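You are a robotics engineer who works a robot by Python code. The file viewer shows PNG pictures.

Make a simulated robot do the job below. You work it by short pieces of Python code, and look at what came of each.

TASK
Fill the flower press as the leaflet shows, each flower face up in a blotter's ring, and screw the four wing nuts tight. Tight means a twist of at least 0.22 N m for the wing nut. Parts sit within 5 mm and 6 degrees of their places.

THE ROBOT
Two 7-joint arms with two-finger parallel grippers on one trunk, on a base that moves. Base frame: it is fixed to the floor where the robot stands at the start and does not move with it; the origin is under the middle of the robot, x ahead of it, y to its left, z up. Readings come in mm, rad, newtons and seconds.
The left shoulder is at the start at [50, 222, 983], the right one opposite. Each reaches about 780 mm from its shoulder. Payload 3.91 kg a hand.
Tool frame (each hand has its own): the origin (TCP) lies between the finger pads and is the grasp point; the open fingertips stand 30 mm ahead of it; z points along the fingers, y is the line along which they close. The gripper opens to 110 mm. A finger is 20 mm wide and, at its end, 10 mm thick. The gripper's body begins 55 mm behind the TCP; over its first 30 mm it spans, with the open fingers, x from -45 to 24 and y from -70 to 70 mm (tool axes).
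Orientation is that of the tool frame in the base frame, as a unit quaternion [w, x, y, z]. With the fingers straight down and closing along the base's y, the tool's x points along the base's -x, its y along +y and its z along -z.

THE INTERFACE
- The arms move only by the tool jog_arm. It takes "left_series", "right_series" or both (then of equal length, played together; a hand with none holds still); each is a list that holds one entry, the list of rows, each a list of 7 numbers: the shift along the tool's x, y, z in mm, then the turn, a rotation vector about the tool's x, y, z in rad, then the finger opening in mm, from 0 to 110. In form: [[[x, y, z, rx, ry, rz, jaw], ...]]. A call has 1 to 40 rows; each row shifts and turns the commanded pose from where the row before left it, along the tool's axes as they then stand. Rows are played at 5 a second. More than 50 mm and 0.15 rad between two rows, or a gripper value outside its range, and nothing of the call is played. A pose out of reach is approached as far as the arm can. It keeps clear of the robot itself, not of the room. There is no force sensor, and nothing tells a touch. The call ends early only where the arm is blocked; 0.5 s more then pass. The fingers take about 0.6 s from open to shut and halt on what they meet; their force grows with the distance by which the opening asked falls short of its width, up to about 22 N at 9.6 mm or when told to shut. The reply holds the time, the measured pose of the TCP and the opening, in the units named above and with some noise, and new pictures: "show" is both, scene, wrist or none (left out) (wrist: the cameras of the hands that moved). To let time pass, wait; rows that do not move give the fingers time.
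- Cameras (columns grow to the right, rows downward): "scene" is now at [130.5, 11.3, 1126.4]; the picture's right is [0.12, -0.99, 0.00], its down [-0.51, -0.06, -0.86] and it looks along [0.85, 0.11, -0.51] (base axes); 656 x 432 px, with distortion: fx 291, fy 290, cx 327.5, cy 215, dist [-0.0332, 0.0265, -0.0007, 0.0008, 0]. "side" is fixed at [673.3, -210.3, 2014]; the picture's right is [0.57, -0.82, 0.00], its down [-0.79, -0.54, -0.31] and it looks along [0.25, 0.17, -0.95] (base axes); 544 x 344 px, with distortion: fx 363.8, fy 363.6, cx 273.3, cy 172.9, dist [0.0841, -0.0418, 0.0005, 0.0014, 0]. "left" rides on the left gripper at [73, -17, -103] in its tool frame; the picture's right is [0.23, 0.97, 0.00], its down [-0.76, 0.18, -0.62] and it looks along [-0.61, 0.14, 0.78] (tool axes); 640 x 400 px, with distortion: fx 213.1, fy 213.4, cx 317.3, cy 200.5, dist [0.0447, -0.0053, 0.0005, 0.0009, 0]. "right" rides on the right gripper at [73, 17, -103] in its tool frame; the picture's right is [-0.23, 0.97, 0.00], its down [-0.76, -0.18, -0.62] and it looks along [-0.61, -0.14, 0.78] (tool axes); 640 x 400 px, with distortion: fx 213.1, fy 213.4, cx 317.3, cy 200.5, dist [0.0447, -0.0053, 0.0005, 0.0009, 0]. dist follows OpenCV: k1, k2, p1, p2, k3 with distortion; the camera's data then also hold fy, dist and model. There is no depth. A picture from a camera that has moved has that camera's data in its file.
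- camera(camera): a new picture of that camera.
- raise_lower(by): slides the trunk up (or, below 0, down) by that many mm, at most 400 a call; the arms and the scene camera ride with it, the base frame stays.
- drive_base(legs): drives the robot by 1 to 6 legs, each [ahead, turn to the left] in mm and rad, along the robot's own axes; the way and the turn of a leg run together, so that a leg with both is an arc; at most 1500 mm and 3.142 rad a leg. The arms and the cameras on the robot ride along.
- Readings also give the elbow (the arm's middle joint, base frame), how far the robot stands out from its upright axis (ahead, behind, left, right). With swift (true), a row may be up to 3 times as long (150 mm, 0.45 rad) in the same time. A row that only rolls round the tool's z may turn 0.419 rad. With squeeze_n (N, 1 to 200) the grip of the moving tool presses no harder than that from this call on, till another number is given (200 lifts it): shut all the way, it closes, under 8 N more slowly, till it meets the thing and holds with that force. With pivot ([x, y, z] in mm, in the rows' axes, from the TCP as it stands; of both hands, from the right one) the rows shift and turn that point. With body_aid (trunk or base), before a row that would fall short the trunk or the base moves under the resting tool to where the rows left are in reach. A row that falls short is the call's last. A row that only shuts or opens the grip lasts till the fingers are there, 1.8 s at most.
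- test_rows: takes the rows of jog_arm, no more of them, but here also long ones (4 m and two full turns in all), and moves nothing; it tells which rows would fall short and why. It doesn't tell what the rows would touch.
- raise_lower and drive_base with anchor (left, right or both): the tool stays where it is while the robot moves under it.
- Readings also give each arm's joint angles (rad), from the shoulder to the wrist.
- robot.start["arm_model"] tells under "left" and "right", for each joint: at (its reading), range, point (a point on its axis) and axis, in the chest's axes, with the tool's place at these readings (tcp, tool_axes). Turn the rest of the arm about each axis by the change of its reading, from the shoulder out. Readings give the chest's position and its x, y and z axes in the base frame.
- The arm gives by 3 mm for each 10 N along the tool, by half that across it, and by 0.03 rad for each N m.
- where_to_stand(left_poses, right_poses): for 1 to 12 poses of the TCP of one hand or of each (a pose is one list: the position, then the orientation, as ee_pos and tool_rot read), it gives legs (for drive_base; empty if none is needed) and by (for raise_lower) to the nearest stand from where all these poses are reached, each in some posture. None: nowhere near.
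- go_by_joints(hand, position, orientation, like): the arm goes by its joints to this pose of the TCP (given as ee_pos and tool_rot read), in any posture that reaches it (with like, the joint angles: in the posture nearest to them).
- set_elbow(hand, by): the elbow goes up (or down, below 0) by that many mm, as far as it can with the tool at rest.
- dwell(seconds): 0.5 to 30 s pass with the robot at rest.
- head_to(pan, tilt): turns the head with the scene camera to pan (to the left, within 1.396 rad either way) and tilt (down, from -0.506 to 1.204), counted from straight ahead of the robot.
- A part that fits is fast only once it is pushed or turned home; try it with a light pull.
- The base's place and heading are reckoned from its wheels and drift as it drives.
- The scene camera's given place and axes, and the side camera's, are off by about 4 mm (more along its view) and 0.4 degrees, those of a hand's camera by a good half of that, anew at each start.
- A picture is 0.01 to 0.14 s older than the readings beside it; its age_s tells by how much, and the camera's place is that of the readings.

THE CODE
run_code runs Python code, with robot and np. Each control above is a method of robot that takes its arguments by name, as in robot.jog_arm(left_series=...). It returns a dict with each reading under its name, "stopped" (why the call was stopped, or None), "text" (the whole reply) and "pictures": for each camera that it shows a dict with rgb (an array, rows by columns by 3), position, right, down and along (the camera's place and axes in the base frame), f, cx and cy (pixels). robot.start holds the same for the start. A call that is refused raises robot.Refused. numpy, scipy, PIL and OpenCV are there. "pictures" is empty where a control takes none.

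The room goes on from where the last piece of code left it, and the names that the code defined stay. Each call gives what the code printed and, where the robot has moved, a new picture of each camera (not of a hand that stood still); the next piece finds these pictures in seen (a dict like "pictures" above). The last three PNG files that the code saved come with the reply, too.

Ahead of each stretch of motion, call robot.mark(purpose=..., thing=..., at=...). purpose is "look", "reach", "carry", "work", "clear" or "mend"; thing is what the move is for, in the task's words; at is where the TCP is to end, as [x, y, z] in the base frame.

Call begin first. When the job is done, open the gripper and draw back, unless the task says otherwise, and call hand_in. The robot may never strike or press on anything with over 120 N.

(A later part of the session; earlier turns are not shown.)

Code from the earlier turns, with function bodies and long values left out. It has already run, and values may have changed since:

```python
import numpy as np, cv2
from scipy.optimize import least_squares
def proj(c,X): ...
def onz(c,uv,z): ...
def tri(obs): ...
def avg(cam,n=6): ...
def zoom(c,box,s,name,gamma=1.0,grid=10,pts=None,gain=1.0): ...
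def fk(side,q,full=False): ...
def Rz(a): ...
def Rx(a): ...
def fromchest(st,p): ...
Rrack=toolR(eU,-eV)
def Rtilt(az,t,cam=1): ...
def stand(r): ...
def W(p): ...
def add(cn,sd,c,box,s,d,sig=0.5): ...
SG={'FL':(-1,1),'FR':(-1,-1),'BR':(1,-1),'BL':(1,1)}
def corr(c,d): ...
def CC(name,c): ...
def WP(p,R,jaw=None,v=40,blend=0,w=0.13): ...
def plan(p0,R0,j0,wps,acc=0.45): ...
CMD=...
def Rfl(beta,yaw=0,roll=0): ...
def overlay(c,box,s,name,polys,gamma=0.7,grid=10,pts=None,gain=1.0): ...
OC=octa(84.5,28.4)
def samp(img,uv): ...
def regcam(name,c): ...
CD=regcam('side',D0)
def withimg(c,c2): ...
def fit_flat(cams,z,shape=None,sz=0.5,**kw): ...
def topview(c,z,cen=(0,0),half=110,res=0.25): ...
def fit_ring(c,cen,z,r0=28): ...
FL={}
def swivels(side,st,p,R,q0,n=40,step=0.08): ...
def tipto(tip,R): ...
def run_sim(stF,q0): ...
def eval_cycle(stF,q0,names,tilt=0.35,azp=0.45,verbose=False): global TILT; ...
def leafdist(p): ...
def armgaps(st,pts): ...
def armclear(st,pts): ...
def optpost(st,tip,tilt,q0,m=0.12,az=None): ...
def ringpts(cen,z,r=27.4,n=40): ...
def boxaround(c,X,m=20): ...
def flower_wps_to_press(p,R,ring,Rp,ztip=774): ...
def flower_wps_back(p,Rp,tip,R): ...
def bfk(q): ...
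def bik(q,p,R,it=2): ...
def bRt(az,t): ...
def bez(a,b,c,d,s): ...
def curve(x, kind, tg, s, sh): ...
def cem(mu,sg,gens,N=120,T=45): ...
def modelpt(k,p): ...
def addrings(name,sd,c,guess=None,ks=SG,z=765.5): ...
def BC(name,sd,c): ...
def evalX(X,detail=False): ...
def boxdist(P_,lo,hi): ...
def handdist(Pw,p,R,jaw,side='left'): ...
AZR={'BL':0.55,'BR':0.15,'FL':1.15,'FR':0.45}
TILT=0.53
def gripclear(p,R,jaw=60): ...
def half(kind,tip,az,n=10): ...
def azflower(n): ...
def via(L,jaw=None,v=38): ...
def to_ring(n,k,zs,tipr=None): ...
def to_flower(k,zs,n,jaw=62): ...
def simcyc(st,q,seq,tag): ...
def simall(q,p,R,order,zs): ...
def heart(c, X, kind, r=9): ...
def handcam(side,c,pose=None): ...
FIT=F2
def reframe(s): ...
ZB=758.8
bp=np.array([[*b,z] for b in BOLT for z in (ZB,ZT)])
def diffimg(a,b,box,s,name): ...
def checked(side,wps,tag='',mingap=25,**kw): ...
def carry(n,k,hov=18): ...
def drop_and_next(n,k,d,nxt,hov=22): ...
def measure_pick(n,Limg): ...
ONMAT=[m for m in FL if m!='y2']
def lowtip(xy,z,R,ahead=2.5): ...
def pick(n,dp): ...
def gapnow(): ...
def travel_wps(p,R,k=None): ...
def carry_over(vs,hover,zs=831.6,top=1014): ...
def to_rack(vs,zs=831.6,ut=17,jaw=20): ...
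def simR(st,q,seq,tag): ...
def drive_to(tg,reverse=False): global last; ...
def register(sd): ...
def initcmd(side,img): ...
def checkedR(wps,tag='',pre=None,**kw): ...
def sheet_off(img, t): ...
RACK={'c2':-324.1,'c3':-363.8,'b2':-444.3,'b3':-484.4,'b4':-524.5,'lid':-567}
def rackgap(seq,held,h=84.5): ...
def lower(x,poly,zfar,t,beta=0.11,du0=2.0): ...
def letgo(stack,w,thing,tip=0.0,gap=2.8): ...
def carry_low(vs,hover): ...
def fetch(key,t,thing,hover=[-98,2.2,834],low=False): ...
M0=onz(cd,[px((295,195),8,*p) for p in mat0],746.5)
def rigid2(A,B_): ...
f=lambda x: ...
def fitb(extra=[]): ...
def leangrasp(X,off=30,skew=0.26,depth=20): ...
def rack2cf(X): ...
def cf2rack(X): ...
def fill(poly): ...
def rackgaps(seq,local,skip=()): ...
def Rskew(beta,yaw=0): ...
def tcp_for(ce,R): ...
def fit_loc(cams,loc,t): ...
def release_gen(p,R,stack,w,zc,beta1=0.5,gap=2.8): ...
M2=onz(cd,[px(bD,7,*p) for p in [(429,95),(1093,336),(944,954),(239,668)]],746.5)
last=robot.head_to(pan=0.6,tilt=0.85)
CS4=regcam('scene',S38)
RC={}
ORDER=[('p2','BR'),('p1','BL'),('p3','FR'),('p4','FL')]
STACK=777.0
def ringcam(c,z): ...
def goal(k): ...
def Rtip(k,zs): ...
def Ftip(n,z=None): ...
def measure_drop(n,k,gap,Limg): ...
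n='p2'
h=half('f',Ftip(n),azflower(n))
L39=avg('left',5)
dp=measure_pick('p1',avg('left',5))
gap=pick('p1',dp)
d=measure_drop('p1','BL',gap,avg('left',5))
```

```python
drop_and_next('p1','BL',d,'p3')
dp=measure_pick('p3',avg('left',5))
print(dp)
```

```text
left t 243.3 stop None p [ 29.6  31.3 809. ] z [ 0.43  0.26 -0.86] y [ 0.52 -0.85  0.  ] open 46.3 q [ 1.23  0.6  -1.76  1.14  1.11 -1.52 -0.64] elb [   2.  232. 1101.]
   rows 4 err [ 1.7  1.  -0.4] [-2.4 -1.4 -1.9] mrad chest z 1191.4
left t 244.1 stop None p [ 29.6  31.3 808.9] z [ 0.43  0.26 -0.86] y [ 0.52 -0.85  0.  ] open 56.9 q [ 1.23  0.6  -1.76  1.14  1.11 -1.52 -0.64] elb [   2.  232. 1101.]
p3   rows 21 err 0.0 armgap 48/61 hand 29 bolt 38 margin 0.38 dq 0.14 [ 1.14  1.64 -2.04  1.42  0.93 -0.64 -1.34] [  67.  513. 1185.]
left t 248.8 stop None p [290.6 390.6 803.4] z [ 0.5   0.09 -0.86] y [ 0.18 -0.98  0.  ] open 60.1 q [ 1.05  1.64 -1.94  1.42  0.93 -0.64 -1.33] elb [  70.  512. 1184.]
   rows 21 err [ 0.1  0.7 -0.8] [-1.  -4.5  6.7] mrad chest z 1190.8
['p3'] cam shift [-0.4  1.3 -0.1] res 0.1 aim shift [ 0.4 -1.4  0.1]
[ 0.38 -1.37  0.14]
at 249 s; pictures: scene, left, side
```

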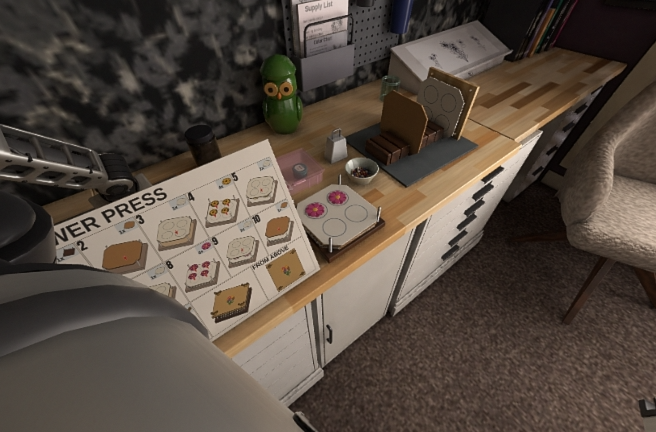

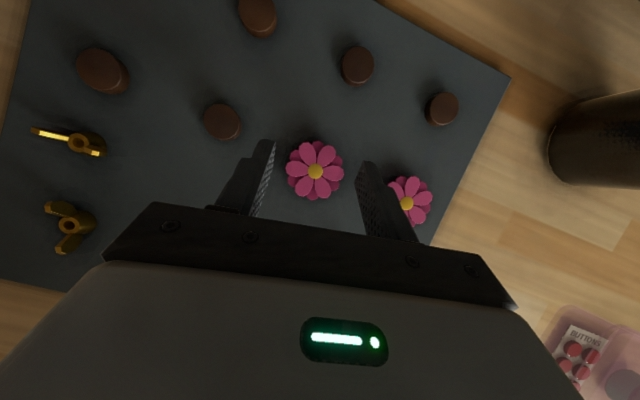

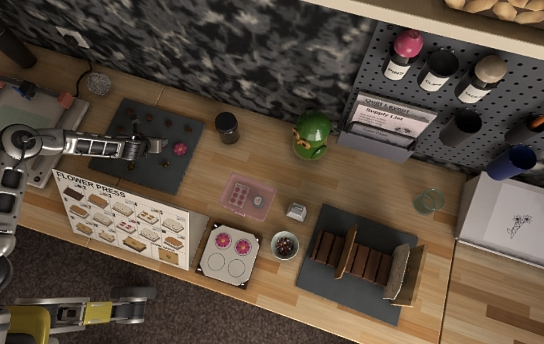

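```python
NUTPICS={}
NUTPICS['p3']=avg('left',16); NUTLAST={'p3':last}
print(type(NUTPICS['p3']), NUTPICS['p3'].keys() if isinstance(NUTPICS['p3'],dict) else '')
import inspect
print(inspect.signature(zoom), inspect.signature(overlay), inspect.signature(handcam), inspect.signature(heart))
gap=pick('p3',dp); print('gap',gap)
carry('p3','FR')
d=measure_drop('p3','FR',gap,avg('left',5)); print(d)
```

```text
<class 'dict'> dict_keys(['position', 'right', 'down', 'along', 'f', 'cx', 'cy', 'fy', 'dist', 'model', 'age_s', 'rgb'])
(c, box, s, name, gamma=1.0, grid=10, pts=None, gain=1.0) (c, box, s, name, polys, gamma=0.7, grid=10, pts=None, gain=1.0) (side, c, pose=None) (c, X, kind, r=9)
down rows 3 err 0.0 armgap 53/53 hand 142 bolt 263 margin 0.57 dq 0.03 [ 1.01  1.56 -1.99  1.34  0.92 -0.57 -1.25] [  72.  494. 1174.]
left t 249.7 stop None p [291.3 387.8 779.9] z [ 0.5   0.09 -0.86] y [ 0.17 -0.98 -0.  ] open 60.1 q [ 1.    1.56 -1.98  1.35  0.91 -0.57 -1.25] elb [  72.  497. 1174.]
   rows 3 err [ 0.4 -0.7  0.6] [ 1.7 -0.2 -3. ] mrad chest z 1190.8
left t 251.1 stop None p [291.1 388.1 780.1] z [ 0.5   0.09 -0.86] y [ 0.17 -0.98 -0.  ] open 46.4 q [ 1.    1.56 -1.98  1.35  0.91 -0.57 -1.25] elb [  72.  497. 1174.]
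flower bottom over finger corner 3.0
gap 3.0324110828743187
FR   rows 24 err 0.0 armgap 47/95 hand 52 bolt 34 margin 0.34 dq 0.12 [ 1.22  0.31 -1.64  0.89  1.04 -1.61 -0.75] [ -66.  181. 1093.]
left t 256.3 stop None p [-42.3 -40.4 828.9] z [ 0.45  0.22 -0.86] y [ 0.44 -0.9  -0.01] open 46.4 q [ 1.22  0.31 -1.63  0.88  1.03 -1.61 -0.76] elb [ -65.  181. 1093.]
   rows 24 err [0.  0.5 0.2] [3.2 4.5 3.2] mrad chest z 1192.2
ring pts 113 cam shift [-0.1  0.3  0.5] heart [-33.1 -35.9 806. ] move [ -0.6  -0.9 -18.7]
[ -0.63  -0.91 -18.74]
at 256 s; pictures: scene, left, side
```

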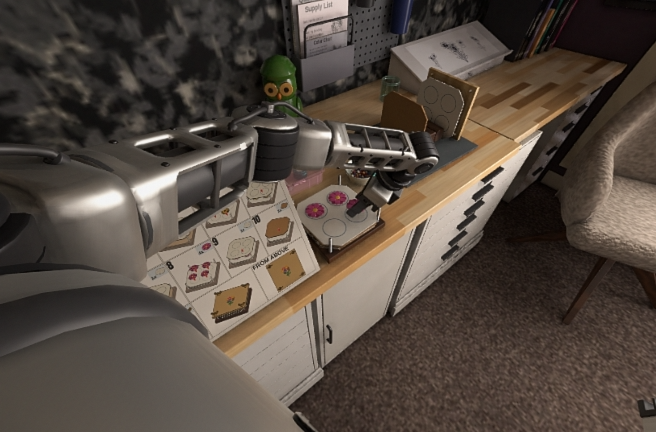

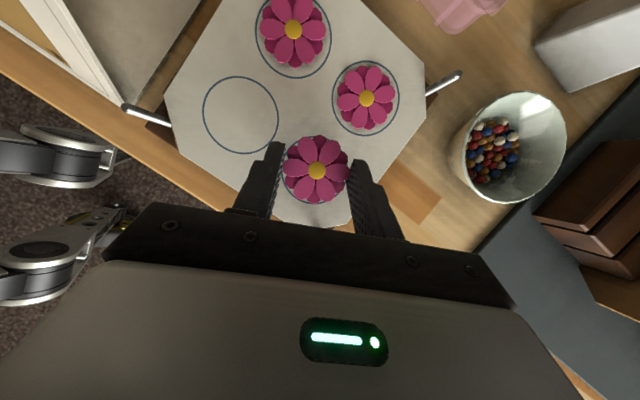

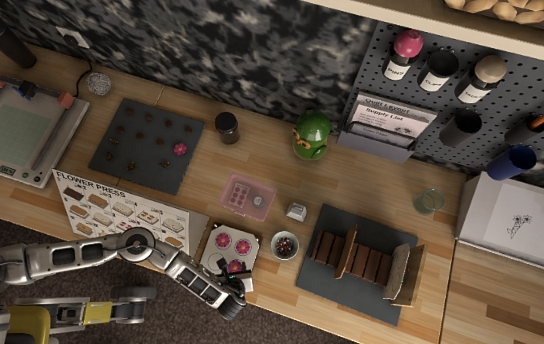

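```python
drop_and_next('p3','FR',d,'p4')
NUTPICS['p4']=avg('left',16); NUTLAST['p4']=last
dp=measure_pick('p4',NUTPICS['p4'])
print(dp)
```

```text
left t 257.4 stop None p [-41.9 -42.1 808.9] z [ 0.45  0.22 -0.86] y [ 0.44 -0.9  -0.  ] open 46.4 q [ 1.18  0.27 -1.63  0.8   1.02 -1.57 -0.78] elb [ -77.  180. 1080.]
   rows 3 err [ 1.  -0.4 -1.1] [0.5 3.2 1.9] mrad chest z 1192.1
left t 258.1 stop None p [-42.  -42.1 808.9] z [ 0.45  0.22 -0.86] y [ 0.44 -0.9  -0.  ] open 57.6 q [ 1.18  0.27 -1.63  0.8   1.02 -1.57 -0.78] elb [ -77.  180. 1080.]
p4   rows 21 err 0.0 armgap 46/61 hand 51 bolt 31 margin 0.33 dq 0.13 [ 1.02  1.5  -1.81  1.34  0.96 -0.68 -1.49] [  76.  475. 1167.]
left t 262.7 stop None p [294.  307.5 805.5] z [ 0.51  0.01 -0.86] y [ 0.02 -1.   -0.  ] open 59.4 q [ 1.    1.5  -1.78  1.35  0.96 -0.69 -1.48] elb [  78.  478. 1163.]
   rows 21 err [-0.1  0.8  1.3] [ 1.3 -1.2  2.6] mrad chest z 1190.9
['p4'] cam shift [-1.5  0.8 -0.1] res 0.1 aim shift [ 1.6 -0.9  0.1]
[ 1.65 -0.88  0.08]
at 263 s; pictures: scene, left, side
```

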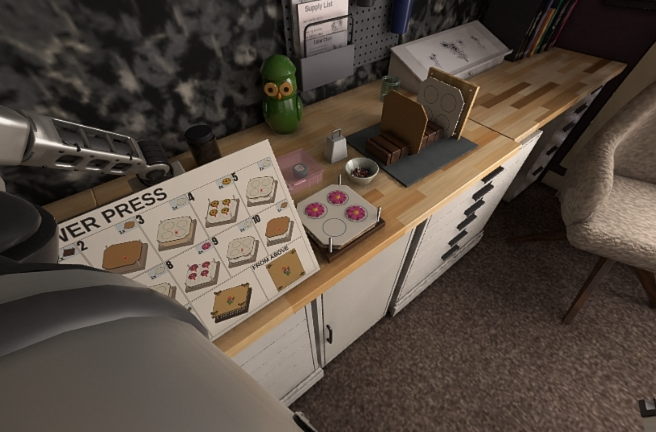

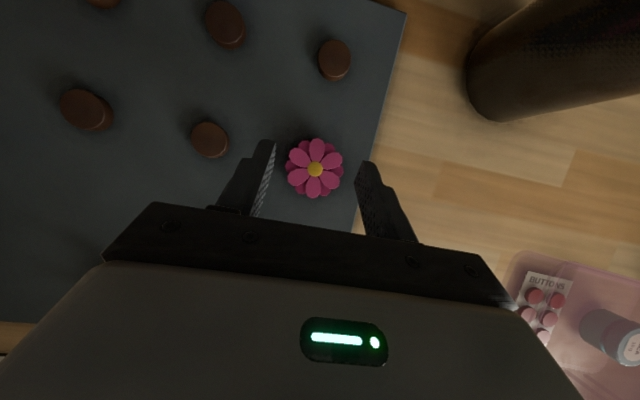

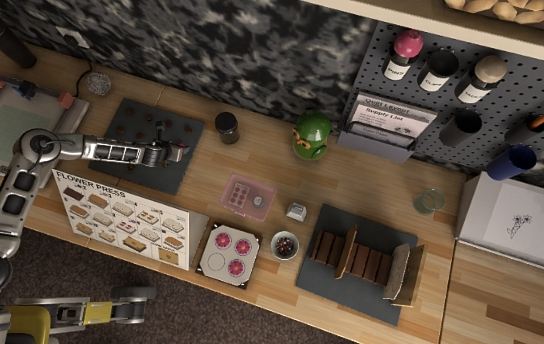

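```python
gap=pick('p4',dp); print('gap',gap)
carry('p4','FL')
d=measure_drop('p4','FL',gap,avg('left',5)); print(d)
```

```text
down rows 3 err 0.0 armgap 52/52 hand 144 bolt 205 margin 0.75 dq 0.04 [ 0.96  1.43 -1.81  1.25  0.96 -0.62 -1.45] [  77.  460. 1153.]
left t 263.6 stop None p [296.4 305.6 778.1] z [ 0.51  0.01 -0.86] y [ 0.02 -1.   -0.  ] open 59.1 q [ 0.95  1.43 -1.8   1.26  0.96 -0.63 -1.45] elb [  79.  462. 1151.]
   rows 3 err [ 0.6 -0.3 -1.2] [ 1.3 -1.2  2.6] mrad chest z 1191.0
left t 265.0 stop None p [296.2 305.7 778.1] z [ 0.51  0.01 -0.86] y [ 0.02 -1.    0.  ] open 46.3 q [ 0.95  1.43 -1.8   1.26  0.95 -0.63 -1.44] elb [  79.  462. 1151.]
flower bottom over finger corner 4.2
gap 4.17948634709785
FL   rows 23 err 0.0 armgap 47/62 hand 53 bolt 39 margin 0.12 dq 0.19 [ 1.13  0.44 -1.44  0.95  1.17 -1.82 -0.2 ] [ -36.  210. 1077.]
left t 270.0 stop None p [-39.   24.8 827.2] z [ 0.21  0.46 -0.86] y [ 0.91 -0.41  0.  ] open 45.5 q [ 1.16  0.45 -1.5   0.97  1.23 -1.79 -0.18] elb [ -30.  209. 1077.]
   rows 23 err [-0.3  0.2 -1.5] [-5.3 -1.4 -1.5] mrad chest z 1189.2
ring pts 32 cam shift [-0.   1.  -0.4] heart [-35.5  33.6 805.9] move [  0.7  -0.4 -17.5]
[  0.7   -0.36 -17.49]
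at 270 s; pictures: scene, left, side
```

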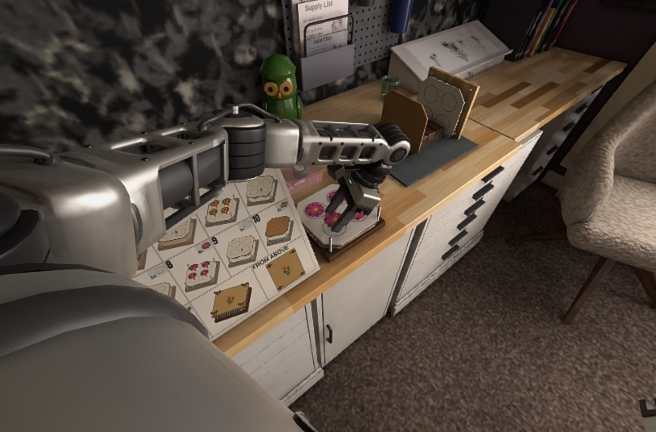

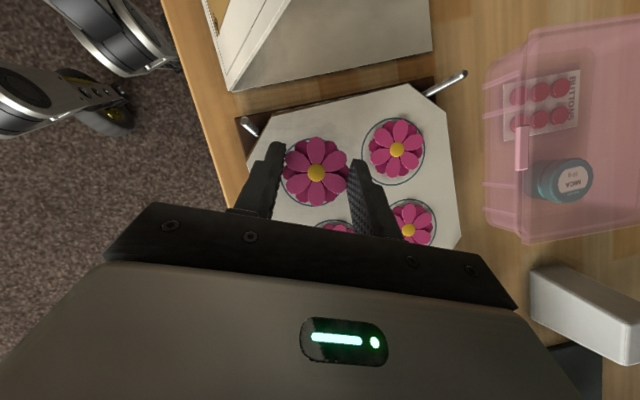

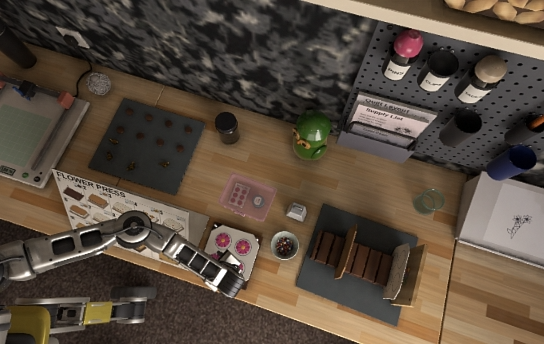

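```python
drop_and_next('p4','FL',d,None)
robot.mark(purpose='clear',thing='flowers',at=[float(x) for x in W(np.array([170,160,1115.]))])
checked('left',travel_wps(*CMD['left']),'up')
S4b=avg('scene',8); D4b=avg('side',8)
cs=withimg(CS4,S4b); cd=withimg(CD,D4b)
for k in ['FL','FR','BR','BL']:
    X=np.array([RC[k][0],RC[k][1],STACK+8.5])
    try:
        a=heart(cs,X,'p'); b=heart(cd,X,'p')
        print(k,a,b,RC[k])
    except Exception as e: print(k,e)
```

```text
left t 271.0 stop None p [-37.   24.3 811.7] z [ 0.21  0.46 -0.86] y [ 0.91 -0.41  0.  ] open 45.5 q [ 1.14  0.42 -1.5   0.91  1.21 -1.76 -0.21] elb [ -38.  208. 1074.]
   rows 3 err [1.  0.  0.9] [-4.  -1.  -1.1] mrad chest z 1189.2
left t 271.8 stop None p [-37.1  24.4 811.6] z [ 0.21  0.46 -0.86] y [ 0.91 -0.41  0.  ] open 57.3 q [ 1.14  0.42 -1.5   0.91  1.21 -1.76 -0.2 ] elb [ -38.  208. 1074.]
up   rows 18 err 0.0 armgap 65/139 hand 55 bolt 12 margin 0.13 dq 0.14 [ 1.81  1.49 -1.6   1.97  0.94 -1.7  -1.71] [  79.  467. 1202.]
left t 275.9 stop None p [ 170.7  160.1 1114.8] z [ 0.65 -0.13 -0.75] y [-0.2  -0.98  0.  ] open 59.3 q [ 1.79  1.49 -1.57  1.97  0.95 -1.7  -1.72] elb [  82.  466. 1200.]
   rows 18 err [ 0.7  0.1 -0.2] [-0.4  0.7 -3.1] mrad chest z 1190.2
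FL [333.9  225.86] [215.56 261.21] [-34.59  32.09]
FR [355.5 211.8] [235.52 267.41] [-32.94 -37.94]
BR [337.14 196.57] [242.5  246.79] [ 36.9  -36.23]
BL [314.7  208.97] [222.38 239.95] [35.22 33.66]
at 276 s; pictures: scene, left, side
```

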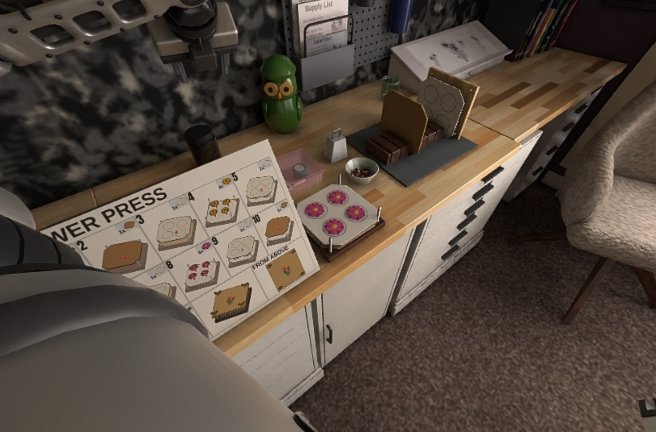

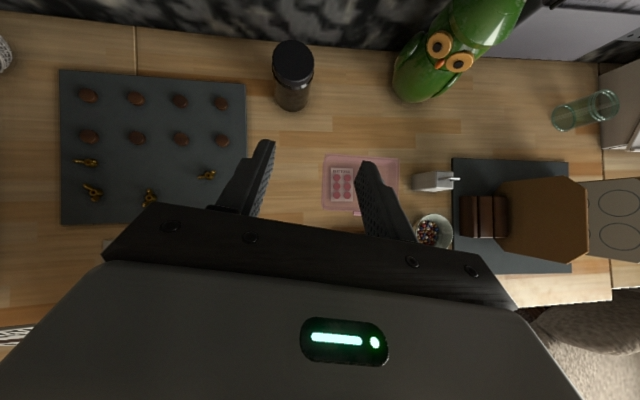

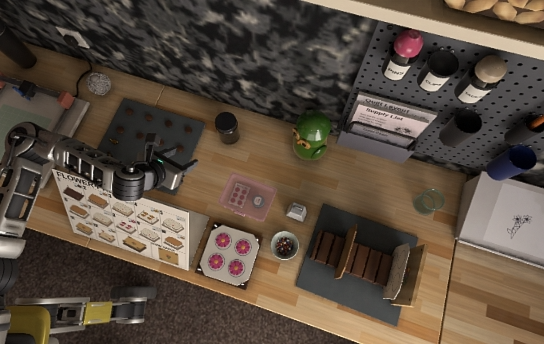

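```python
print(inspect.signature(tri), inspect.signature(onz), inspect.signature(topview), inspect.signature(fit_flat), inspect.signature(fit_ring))
for k in ['FL','FR','BR','BL']:
    X=np.array([RC[k][0],RC[k][1],STACK+8.5])
    a=heart(cs,X,'p'); b=heart(cd,X,'p')
    try:
        print(k, tri([cs,cd],[a,b]), RC[k])
    except Exception as e:
        print('err',e); print(k, tri([(cs,a),(cd,b)]), RC[k])
zoom(S4b,(285,170,395,270),8,'z1.png')
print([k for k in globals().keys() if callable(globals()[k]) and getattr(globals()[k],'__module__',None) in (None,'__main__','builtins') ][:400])
```

```text
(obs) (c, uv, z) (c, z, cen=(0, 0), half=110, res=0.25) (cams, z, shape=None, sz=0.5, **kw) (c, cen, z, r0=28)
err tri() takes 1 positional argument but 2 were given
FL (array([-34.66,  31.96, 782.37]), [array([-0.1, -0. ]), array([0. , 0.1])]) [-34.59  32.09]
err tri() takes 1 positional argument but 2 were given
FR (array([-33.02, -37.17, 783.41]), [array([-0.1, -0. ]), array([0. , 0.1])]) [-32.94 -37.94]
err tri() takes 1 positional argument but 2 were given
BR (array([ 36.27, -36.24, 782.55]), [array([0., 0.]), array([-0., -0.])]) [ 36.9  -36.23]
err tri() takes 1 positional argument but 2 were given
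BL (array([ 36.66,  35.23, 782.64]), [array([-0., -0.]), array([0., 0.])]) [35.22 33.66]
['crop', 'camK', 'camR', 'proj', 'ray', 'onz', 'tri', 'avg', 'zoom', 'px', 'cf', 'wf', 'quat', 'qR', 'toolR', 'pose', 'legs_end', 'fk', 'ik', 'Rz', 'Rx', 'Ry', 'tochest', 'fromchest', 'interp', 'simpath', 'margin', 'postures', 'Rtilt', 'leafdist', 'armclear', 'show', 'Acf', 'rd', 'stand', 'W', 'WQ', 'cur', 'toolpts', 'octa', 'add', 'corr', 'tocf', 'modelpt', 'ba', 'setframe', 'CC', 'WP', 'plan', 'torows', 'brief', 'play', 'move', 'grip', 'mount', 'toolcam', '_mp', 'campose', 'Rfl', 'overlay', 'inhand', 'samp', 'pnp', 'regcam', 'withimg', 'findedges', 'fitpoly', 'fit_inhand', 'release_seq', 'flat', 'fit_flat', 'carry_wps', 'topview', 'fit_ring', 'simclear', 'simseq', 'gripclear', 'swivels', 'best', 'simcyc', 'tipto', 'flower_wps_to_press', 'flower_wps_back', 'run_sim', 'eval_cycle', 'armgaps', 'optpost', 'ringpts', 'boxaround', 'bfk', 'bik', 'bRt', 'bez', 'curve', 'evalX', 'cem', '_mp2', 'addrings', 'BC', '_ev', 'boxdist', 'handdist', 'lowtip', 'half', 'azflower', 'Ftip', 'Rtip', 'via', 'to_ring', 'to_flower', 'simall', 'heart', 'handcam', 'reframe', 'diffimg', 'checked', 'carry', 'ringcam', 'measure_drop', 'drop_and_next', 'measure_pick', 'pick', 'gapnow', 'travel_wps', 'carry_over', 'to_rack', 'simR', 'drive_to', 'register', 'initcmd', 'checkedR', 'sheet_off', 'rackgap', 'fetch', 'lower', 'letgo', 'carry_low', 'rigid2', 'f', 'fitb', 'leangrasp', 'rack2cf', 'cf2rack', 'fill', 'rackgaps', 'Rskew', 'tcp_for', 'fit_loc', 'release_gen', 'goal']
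at 276 s; pictures: z1.png
```

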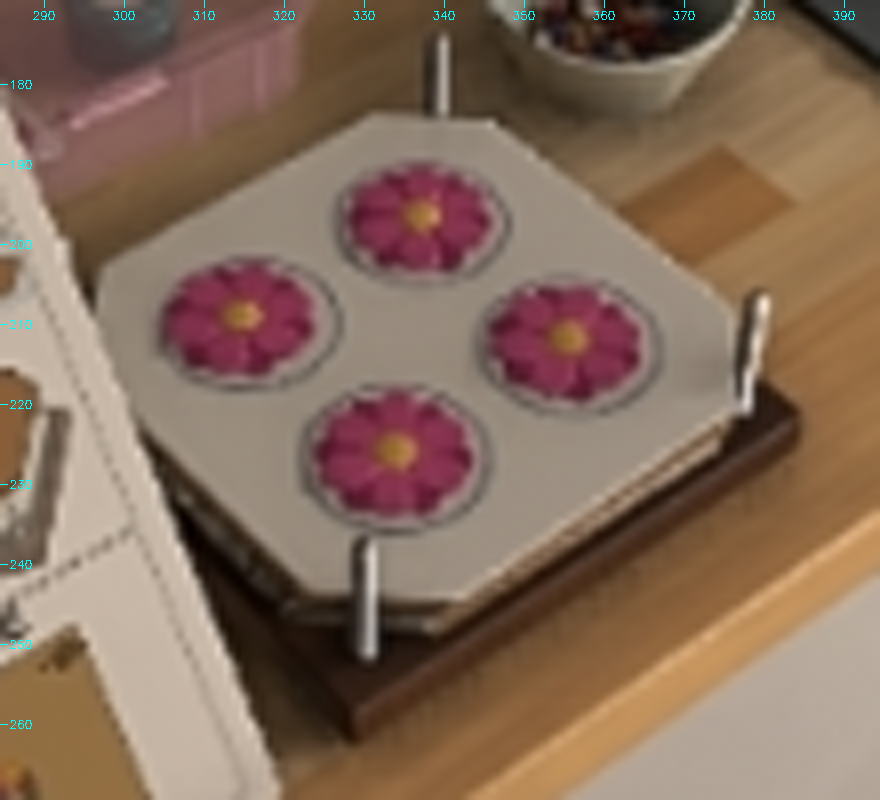

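```python
thR,dR=rigid2(M0,M2); print(thR,dR)
for k,v in RACK.items(): print(k, rack2cf([32,v,831.6]), rack2cf([116.2,v,831.6]))
qr=np.array(last['right_joint angles']); print(qr)
for s_ in [(-545,-12,-5),(-525,-35,-3),(-515,-50,-3),(-510,-60,0),(-520,-50,-5)]:
  for zc in (1190,):
    stt=(s_[0],s_[1],np.radians(s_[2]),zc)
    p0,R0=fk('right',qr); p0=fromchest(stt,p0); R0=Rz(stt[2])@R0
    print('---',stt,p0.round())
    q=qr; Rr=Rz(thR)@Rrack
    for key,dep in (('b4',21),('c3',21),('lid',32)):
        v=RACK[key]; e0=32 if key!='lid' else 27; zs=831.6 if key!='lid' else 836
        pg=rack2cf([e0+dep-30,v,zs]); 
        seq=plan(p0,R0,20,[WP(pg-Rr[:,2]*70,Rr,blend=20),WP(pg,Rr,v=15)]); q=simR(stt,q,seq,key+' in')
        up=rack2cf([e0+dep-30-15,v,1014 if key=='b4' else 900])
        wps=[WP(up,Rr,blend=10),WP([-65,-215,985 if key=='b4' else 900],Rx(1.1)@Rrack,blend=50),WP([-99,-15,880],Rfl(0.0,roll=-0.05),blend=25),WP([-92,0,834],Rfl(0.03)),WP([-92,0,805],Rfl(0.12)),WP([-120,0,815],Rfl(0.5))]
        seq=plan(pg,Rr,0,wps); q=simR(stt,q,seq,key+' out'); p0,R0=seq[-1][:2]
```

```text
-0.04222483085998982 [0.5  9.17]
c3 [  35.11 -351.11  831.6 ] [ 119.24 -354.67  831.6 ]
b4 [  28.33 -511.67  831.6 ] [ 112.45 -515.22  831.6 ]
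lid [  26.53 -554.13  831.6 ] [ 110.66 -557.69  831.6 ]
[ 0.4   1.13 -1.31  1.83 -1.27 -0.96 -0.79]
--- (-545, -12, np.float64(-0.08726646259971647), 1190) [-118. -347.  880.]
b4 in  rows 12 err 0.0 margin 0.67 dq 0.16 wrist r 421 [ 0.74  0.77 -1.42  0.71 -1.83 -0.74  0.16] [-377. -444. 1024.]
b4 out rows 29 err 0.0 margin 0.45 dq 0.20 wrist r 258 [ 0.31  0.1  -1.21  1.61 -0.68 -1.21 -0.28] [-418. -257.  908.]
c3 in  rows 19 err 0.0 margin 0.52 dq 0.08 wrist r 259 [ 0.72  0.71 -1.44  1.16 -1.28 -0.8  -0.58] [-372. -430. 1012.]
c3 out rows 25 err 0.0 margin 0.47 dq 0.16 wrist r 258 [ 0.31  0.1  -1.21  1.61 -0.68 -1.21 -0.28] [-418. -257.  908.]
lid in rows 21 err 0.0 margin 0.29 dq 0.19 wrist r 259 [ 0.8   0.65 -1.51  0.32 -2.01 -0.83  0.5 ] [-350. -417. 1018.]
lid out rows 25 err 0.0 margin 0.45 dq 0.27 wrist r 258 [ 0.25  0.07 -1.13  1.61 -0.73 -1.16 -0.34] [-434. -248.  903.]
--- (-525, -35, np.float64(-0.05235987755982989), 1190) [ -86. -355.  880.]
b4 in  rows 11 err 0.0 margin 0.71 dq 0.14 wrist r 421 [ 0.63  0.91 -1.35  0.97 -1.67 -0.76 -0.07] [-378. -488. 1032.]
b4 out rows 29 err 0.0 margin 0.36 dq 0.16 wrist r 238 [ 0.27  0.07 -1.23  1.62 -0.74 -1.27 -0.26] [-401. -265.  904.]
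c3 in  rows 19 err 0.0 margin 0.49 dq 0.08 wrist r 241 [ 0.66  0.77 -1.44  1.31 -1.21 -0.89 -0.69] [-356. -460. 1012.]
c3 out rows 25 err 0.0 margin 0.44 dq 0.15 wrist r 238 [ 0.27  0.07 -1.23  1.62 -0.74 -1.27 -0.26] [-400. -265.  905.]
lid in rows 21 err 0.0 margin 0.50 dq 0.15 wrist r 240 [ 0.68  0.88 -1.4   0.78 -1.81 -0.77  0.17] [-367. -484. 1034.]
lid out rows 25 err 0.0 margin 0.43 dq 0.20 wrist r 239 [ 0.23  0.05 -1.18  1.62 -0.77 -1.24 -0.3 ] [-413. -260.  901.]
--- (-515, -50, np.float64(-0.05235987755982989), 1190) [ -76. -370.  880.]
b4 in  rows 11 err 0.0 margin 0.71 dq 0.13 wrist r 420 [ 0.59  0.93 -1.33  1.07 -1.6  -0.77 -0.17] [-377. -508. 1033.]
b4 out rows 29 err 0.0 margin 0.34 dq 0.16 wrist r 230 [ 0.25  0.02 -1.24  1.59 -0.78 -1.28 -0.26] [-398. -267.  903.]
c3 in  rows 19 err 0.0 margin 0.45 dq 0.08 wrist r 233 [ 0.64  0.77 -1.43  1.36 -1.19 -0.92 -0.75] [-350. -475. 1009.]
c3 out rows 25 err 0.0 margin 0.40 dq 0.15 wrist r 230 [ 0.24  0.02 -1.24  1.59 -0.78 -1.28 -0.26] [-398. -267.  902.]
lid in rows 21 err 0.0 margin 0.46 dq 0.14 wrist r 232 [ 0.64  0.93 -1.36  0.91 -1.74 -0.77  0.05] [-370. -507. 1037.]
lid out rows 25 err 0.0 margin 0.39 dq 0.19 wrist r 230 [ 0.2   0.01 -1.19  1.59 -0.81 -1.25 -0.3 ] [-410. -261.  900.]
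--- (-510, -60, np.float64(0.0), 1190) [ -55. -357.  880.]
b4 in  rows 11 err 0.0 margin 0.70 dq 0.11 wrist r 418 [ 0.52  1.01 -1.31  1.17 -1.52 -0.82 -0.23] [-368. -524. 1041.]
b4 out rows 29 err 0.0 margin 0.29 dq 0.15 wrist r 226 [ 0.24  0.03 -1.24  1.6  -0.79 -1.33 -0.23] [-382. -272.  902.]
c3 in  rows 19 err 0.0 margin 0.45 dq 0.08 wrist r 230 [ 0.6   0.83 -1.44  1.43 -1.15 -0.99 -0.77] [-335. -488. 1013.]
c3 out rows 25 err 0.0 margin 0.41 dq 0.15 wrist r 226 [ 0.24  0.03 -1.24  1.6  -0.79 -1.33 -0.23] [-382. -273.  902.]
lid in rows 21 err 0.0 margin 0.47 dq 0.12 wrist r 228 [ 0.57  1.02 -1.34  1.02 -1.64 -0.81 -0.03] [-363. -525. 1046.]
lid out rows 25 err 0.0 margin 0.40 dq 0.18 wrist r 226 [ 0.21  0.02 -1.2   1.6  -0.82 -1.31 -0.26] [-391. -269.  900.]
--- (-520, -50, np.float64(-0.08726646259971647), 1190) [ -93. -385.  880.]
b4 in  rows 10 err 0.0 margin 0.72 dq 0.15 wrist r 422 [ 0.64  0.87 -1.34  1.02 -1.64 -0.74 -0.14] [-383. -502. 1027.]
b4 out rows 29 err 0.0 margin 0.37 dq 0.16 wrist r 235 [ 0.25 -0.01 -1.23  1.56 -0.78 -1.24 -0.28] [-409. -262.  903.]
c3 in  rows 19 err 0.0 margin 0.42 dq 0.08 wrist r 238 [ 0.66  0.72 -1.43  1.31 -1.21 -0.88 -0.75] [-358. -468. 1004.]
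c3 out rows 25 err 0.0 margin 0.37 dq 0.16 wrist r 235 [ 0.24 -0.01 -1.22  1.56 -0.78 -1.24 -0.29] [-411. -261.  903.]
lid in rows 21 err 0.0 margin 0.42 dq 0.16 wrist r 237 [ 0.68  0.86 -1.36  0.85 -1.8  -0.74  0.09] [-375. -500. 1031.]
lid out rows 25 err 0.0 margin 0.36 dq 0.20 wrist r 235 [ 0.18 -0.03 -1.16  1.56 -0.83 -1.19 -0.33] [-425. -253.  900.]
at 276 s; pictures: none, as the robot has not moved
```

```python
print(onz(cs,np.array([[565,322.]]),0), onz(cs,np.array([[537,215.]]),450), onz(cs,np.array([[590,160.]]),480), onz(cs,np.array([[640,90.]]),800), onz(cs,np.array([[655,270.]]),400))
print([k for k in last.keys()]); print(last['text'][-900:])
```

```text
[-633.03 -853.28    0.  ] [-280.15 -816.45  450.  ] [ -265.74 -1308.46   480.  ] [ -238.84 -1282.38   800.  ] [-657.66 -941.7   400.  ]
['stopped', 'text', 'time_s', 'left_ee_pos', 'left_tool_rot', 'left_opening', 'left_joint angles', 'left_elbow', 'right_ee_pos', 'right_tool_rot', 'right_opening', 'right_joint angles', 'right_elbow', "left joints allow a turn about the tool's z of", 'trunk travel left (down, up)', 'robot x, y, heading', 'stands out', 'chest position', 'chest axes', 'head pan, tilt', 'pictures']
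time_s: 275.9
left_ee_pos: [815.0, 161.3, 1114.8]
left_tool_rot: [-0.008, 0.936, 0.022, 0.352]
left_opening: 59.3
left_joint angles: [1.791, 1.492, -1.569, 1.969, 0.946, -1.703, -1.717]
left_elbow: [653.1, 435.7, 1199.9]
right_ee_pos: [149.8, -300.7, 880.4]
right_tool_rot: [0.312, 0.634, -0.315, 0.633]
right_opening: 22.3
right_joint angles: [0.403, 1.126, -1.314, 1.834, -1.272, -0.962, -0.791]
right_elbow: [-187.6, -109.0, 1059.4]
left joints allow a turn about the tool's z of: [1.222, -4.712]
trunk travel left (down, up): [-433.0, 50.0]
robot x, y, heading: [163.5, 242.0, -1.016]
stands out: [487.0, 293.0, 577.0, 549.0]
chest position: [162.7, 242.2, 1190.2]
chest axes: [[0.5272, -0.8497, 0.0], [0.8497, 0.5272, 0.0], [0.0, 0.0, 1.0]]
head pan, tilt: [0.6, 0.848]
at 276 s; pictures: none, as the robot has not moved
```

```python
robot.mark(purpose='reach',thing='last blotter in the rack',at=[float(x) for x in W(np.array([-86,-355,880.]))])
drive_to((-528,-35,np.radians(-3)))
last=robot.head_to(pan=-0.1,tilt=0.8)
S5=avg('scene',8); R5n=avg('right',8); L5n=avg('left',6); D5=avg('side',8)
c=CC('scene',S5); bx5=boxaround(c,bp,25); print(bx5); overlay(c,bx5,7,'a.png',[],pts=bp)
print(bp)
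```

```text
[[0, -0.5016958958529454], [443.2934388350674, 0], [0, 1.71520159297099]]
None [-538.52  -35.65   -0.02 1190.6 ] 284.2
(223, 190, 346, 311)
[[-74.   74.  758.8]
 [-74.   74.  807.8]
 [-74.  -74.  758.8]
 [-74.  -74.  807.8]
 [ 74.  -74.  758.8]
 [ 74.  -74.  807.8]
 [ 74.   74.  758.8]
 [ 74.   74.  807.8]]
at 286 s; pictures: scene, right, left, side, a.png
```

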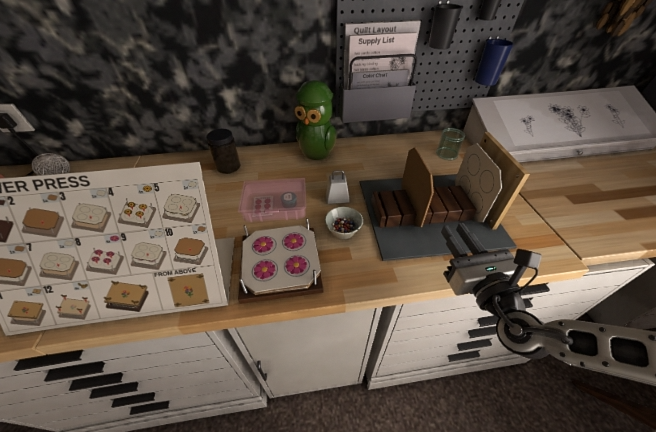

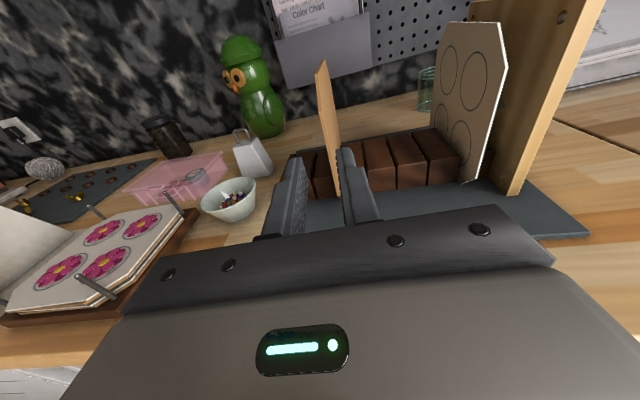

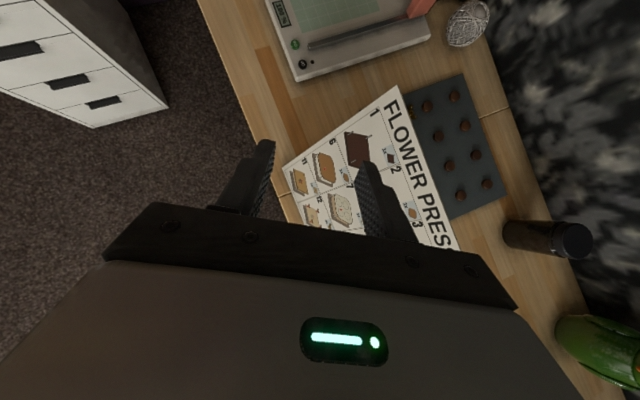

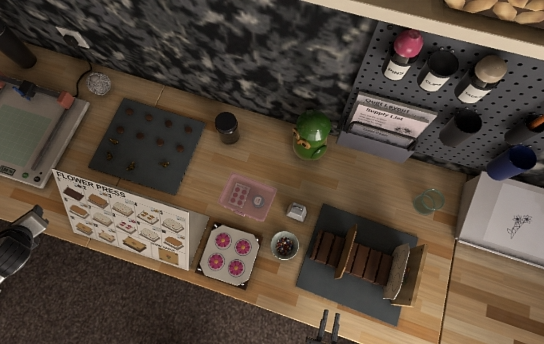

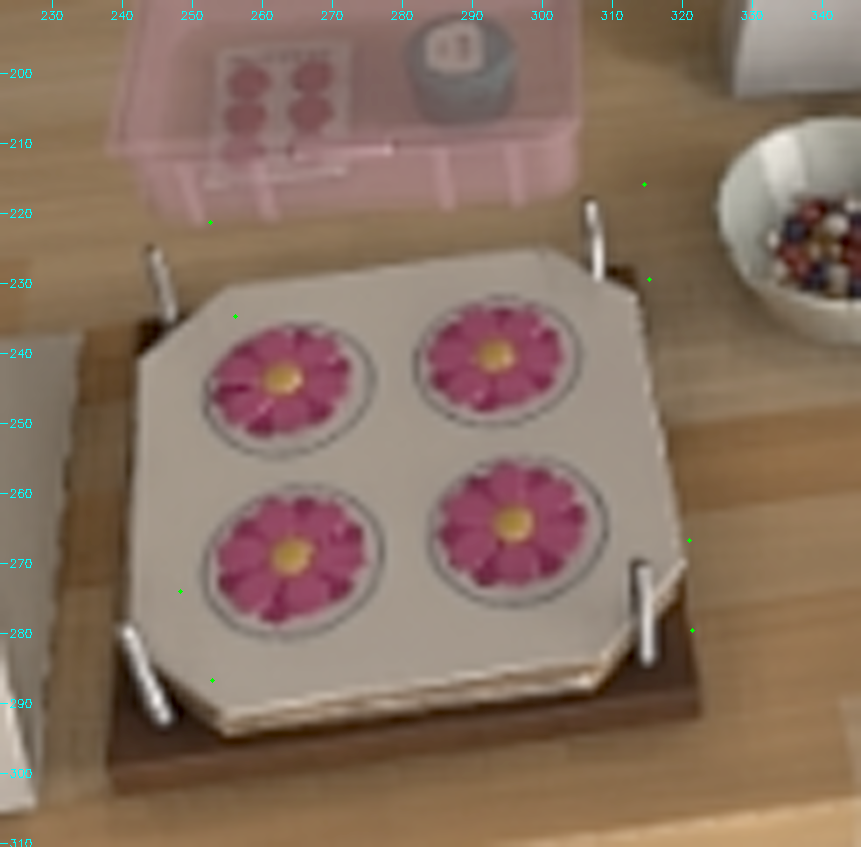

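```python
add('scene',5,S5,bx5,7,dict(tFL=(127,628),bFL=(169,721),tFR=(641,565),bFR=(648,661),tBR=(591,205),tBL=(152,249),cBR=(633,269),cBL=(138,320)))
add('scene',5,S5,bx5,7,dict(cFL=(107,767),cFR=(700,688)),sig=1.0)
register(5); st=stand(last)
c=CC('scene',S5); overlay(c,bx5,7,'a.png',[[[88.37*a,88.37*b,ZB] for a,b in SG.values()]],pts=bp)
bxr=(0,170,210,335); overlay(CC('right',R5n),bxr,5,'b.png',[[[88.37*a,88.37*b,ZB] for a,b in SG.values()]],pts=bp)
overlay(CC('left',L5n),(390,60,520,230),6,'c.png',[],pts=np.array([FIT['Nn%d'%i] for i in (1,2,3,4)]+[FIT['Mbr']]+[FIT[k]-[0,0,3.5] for k in FIT if k[0]=='F']))
```

```text
stand frame [675.9684, -22.4848, 0.2786] rms 0.66 max 2.2 view shifts [[0.0, -0.0, -0.0]]
stand [-530.33  -36.79   -0.05 1190.6 ]
at 286 s; pictures: a.png, b.png, c.png
```

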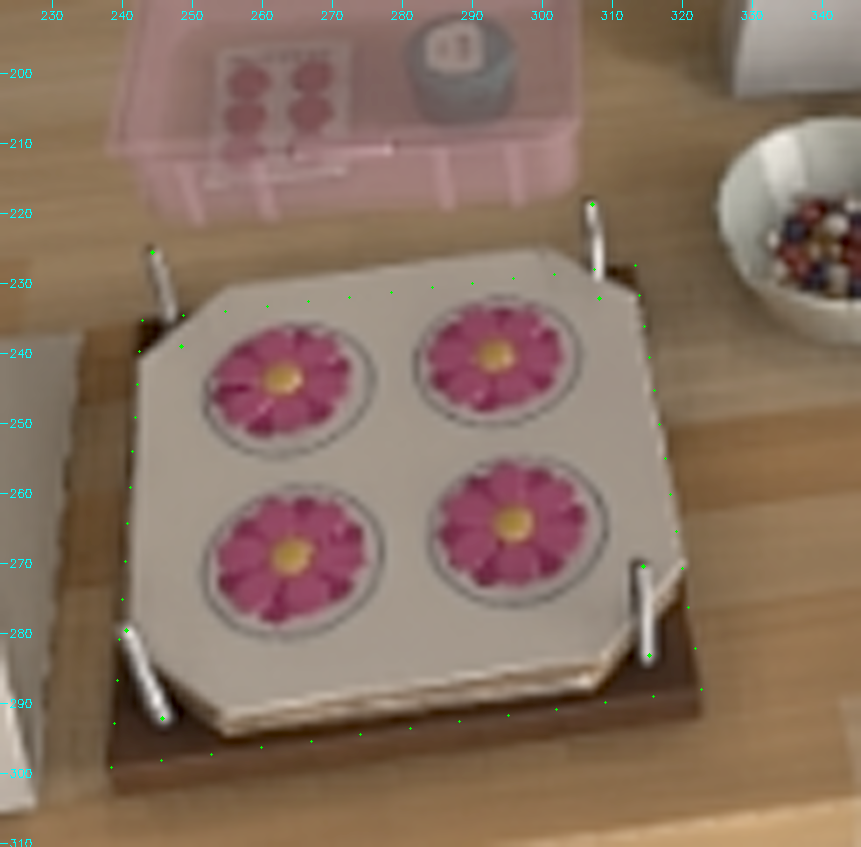

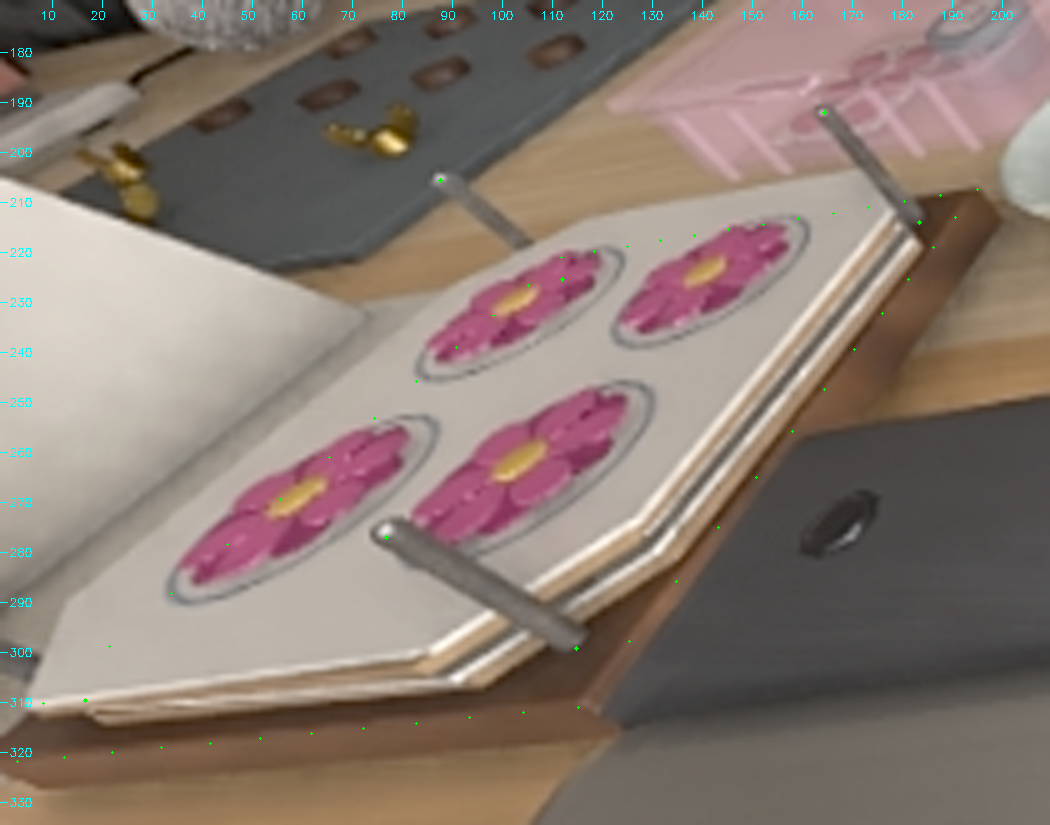

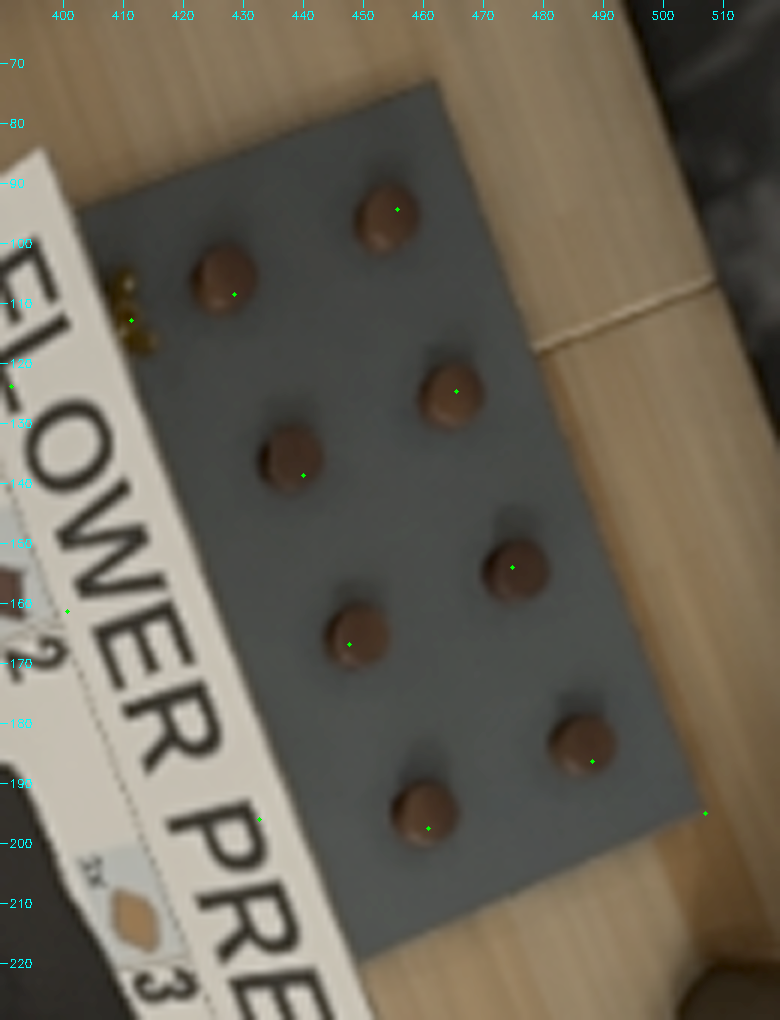

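```python
add('right',5,R5n,bxr,5,dict(tFR=(386,533),bFR=(576,643),tBR=(824,112),bBR=(917,218),tBL=(441,181),cBR=(977,188),cFR=(597,712)))
add('left',5,L5n,(390,60,520,230),6,dict(Mbr=(705,815),Nn1=(130,321)),sig=0.8)
register(5); st=stand(last); initcmd('right',R5n); initcmd('left',L5n); CSn=regcam('scene',S5); CS5=CSn
def racksheet(key,x=np.zeros(5),shape=None,side=0):
    # x: du,dv,yaw,lean,dz ; polygon of the face on the +v (side=+t/2) side
    sh=OC if shape is None else shape
    c0=rack2cf([116.2,RACK[key],831.3])
    P_=np.c_[sh[:,0],np.full(len(sh),side),sh[:,1]]
    return c0+[x[0],x[1],x[4]]+P_@(Rz(thR+x[2])@Rx(x[3])).T
SQ=np.array([[-1,-1],[-1,1],[1,1],[1,-1]])*88.4
cr=handcam('right',R5n)
pl=[racksheet('b4',side=1.2),racksheet('c3',side=2),racksheet('lid',[0,0,0,0,4],SQ,5),racksheet('lid',[0,0,0,0,4],SQ,-5)]
overlay(cr,(300,0,620,220),4,'a.png',pl)
overlay(CSn,(390,120,540,245),7,'b.png',pl)
overlay(withimg(CD,D5),(320,210,440,320),8,'c.png',pl)
```

```text
stand frame [676.2255, -22.5898, 0.2801] rms 1.11 max 6.6 view shifts [[0.1, -0.1, -0.0], [0.1, 0.2, 0.0], [-0.0, -0.1, 0.0]]
stand [-530.61  -35.83   -0.05 1190.6 ]
right [ -91.34 -354.45  880.44]
left [ -93.37  455.09 1114.55]
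at 286 s; pictures: a.png, b.png, c.png
```

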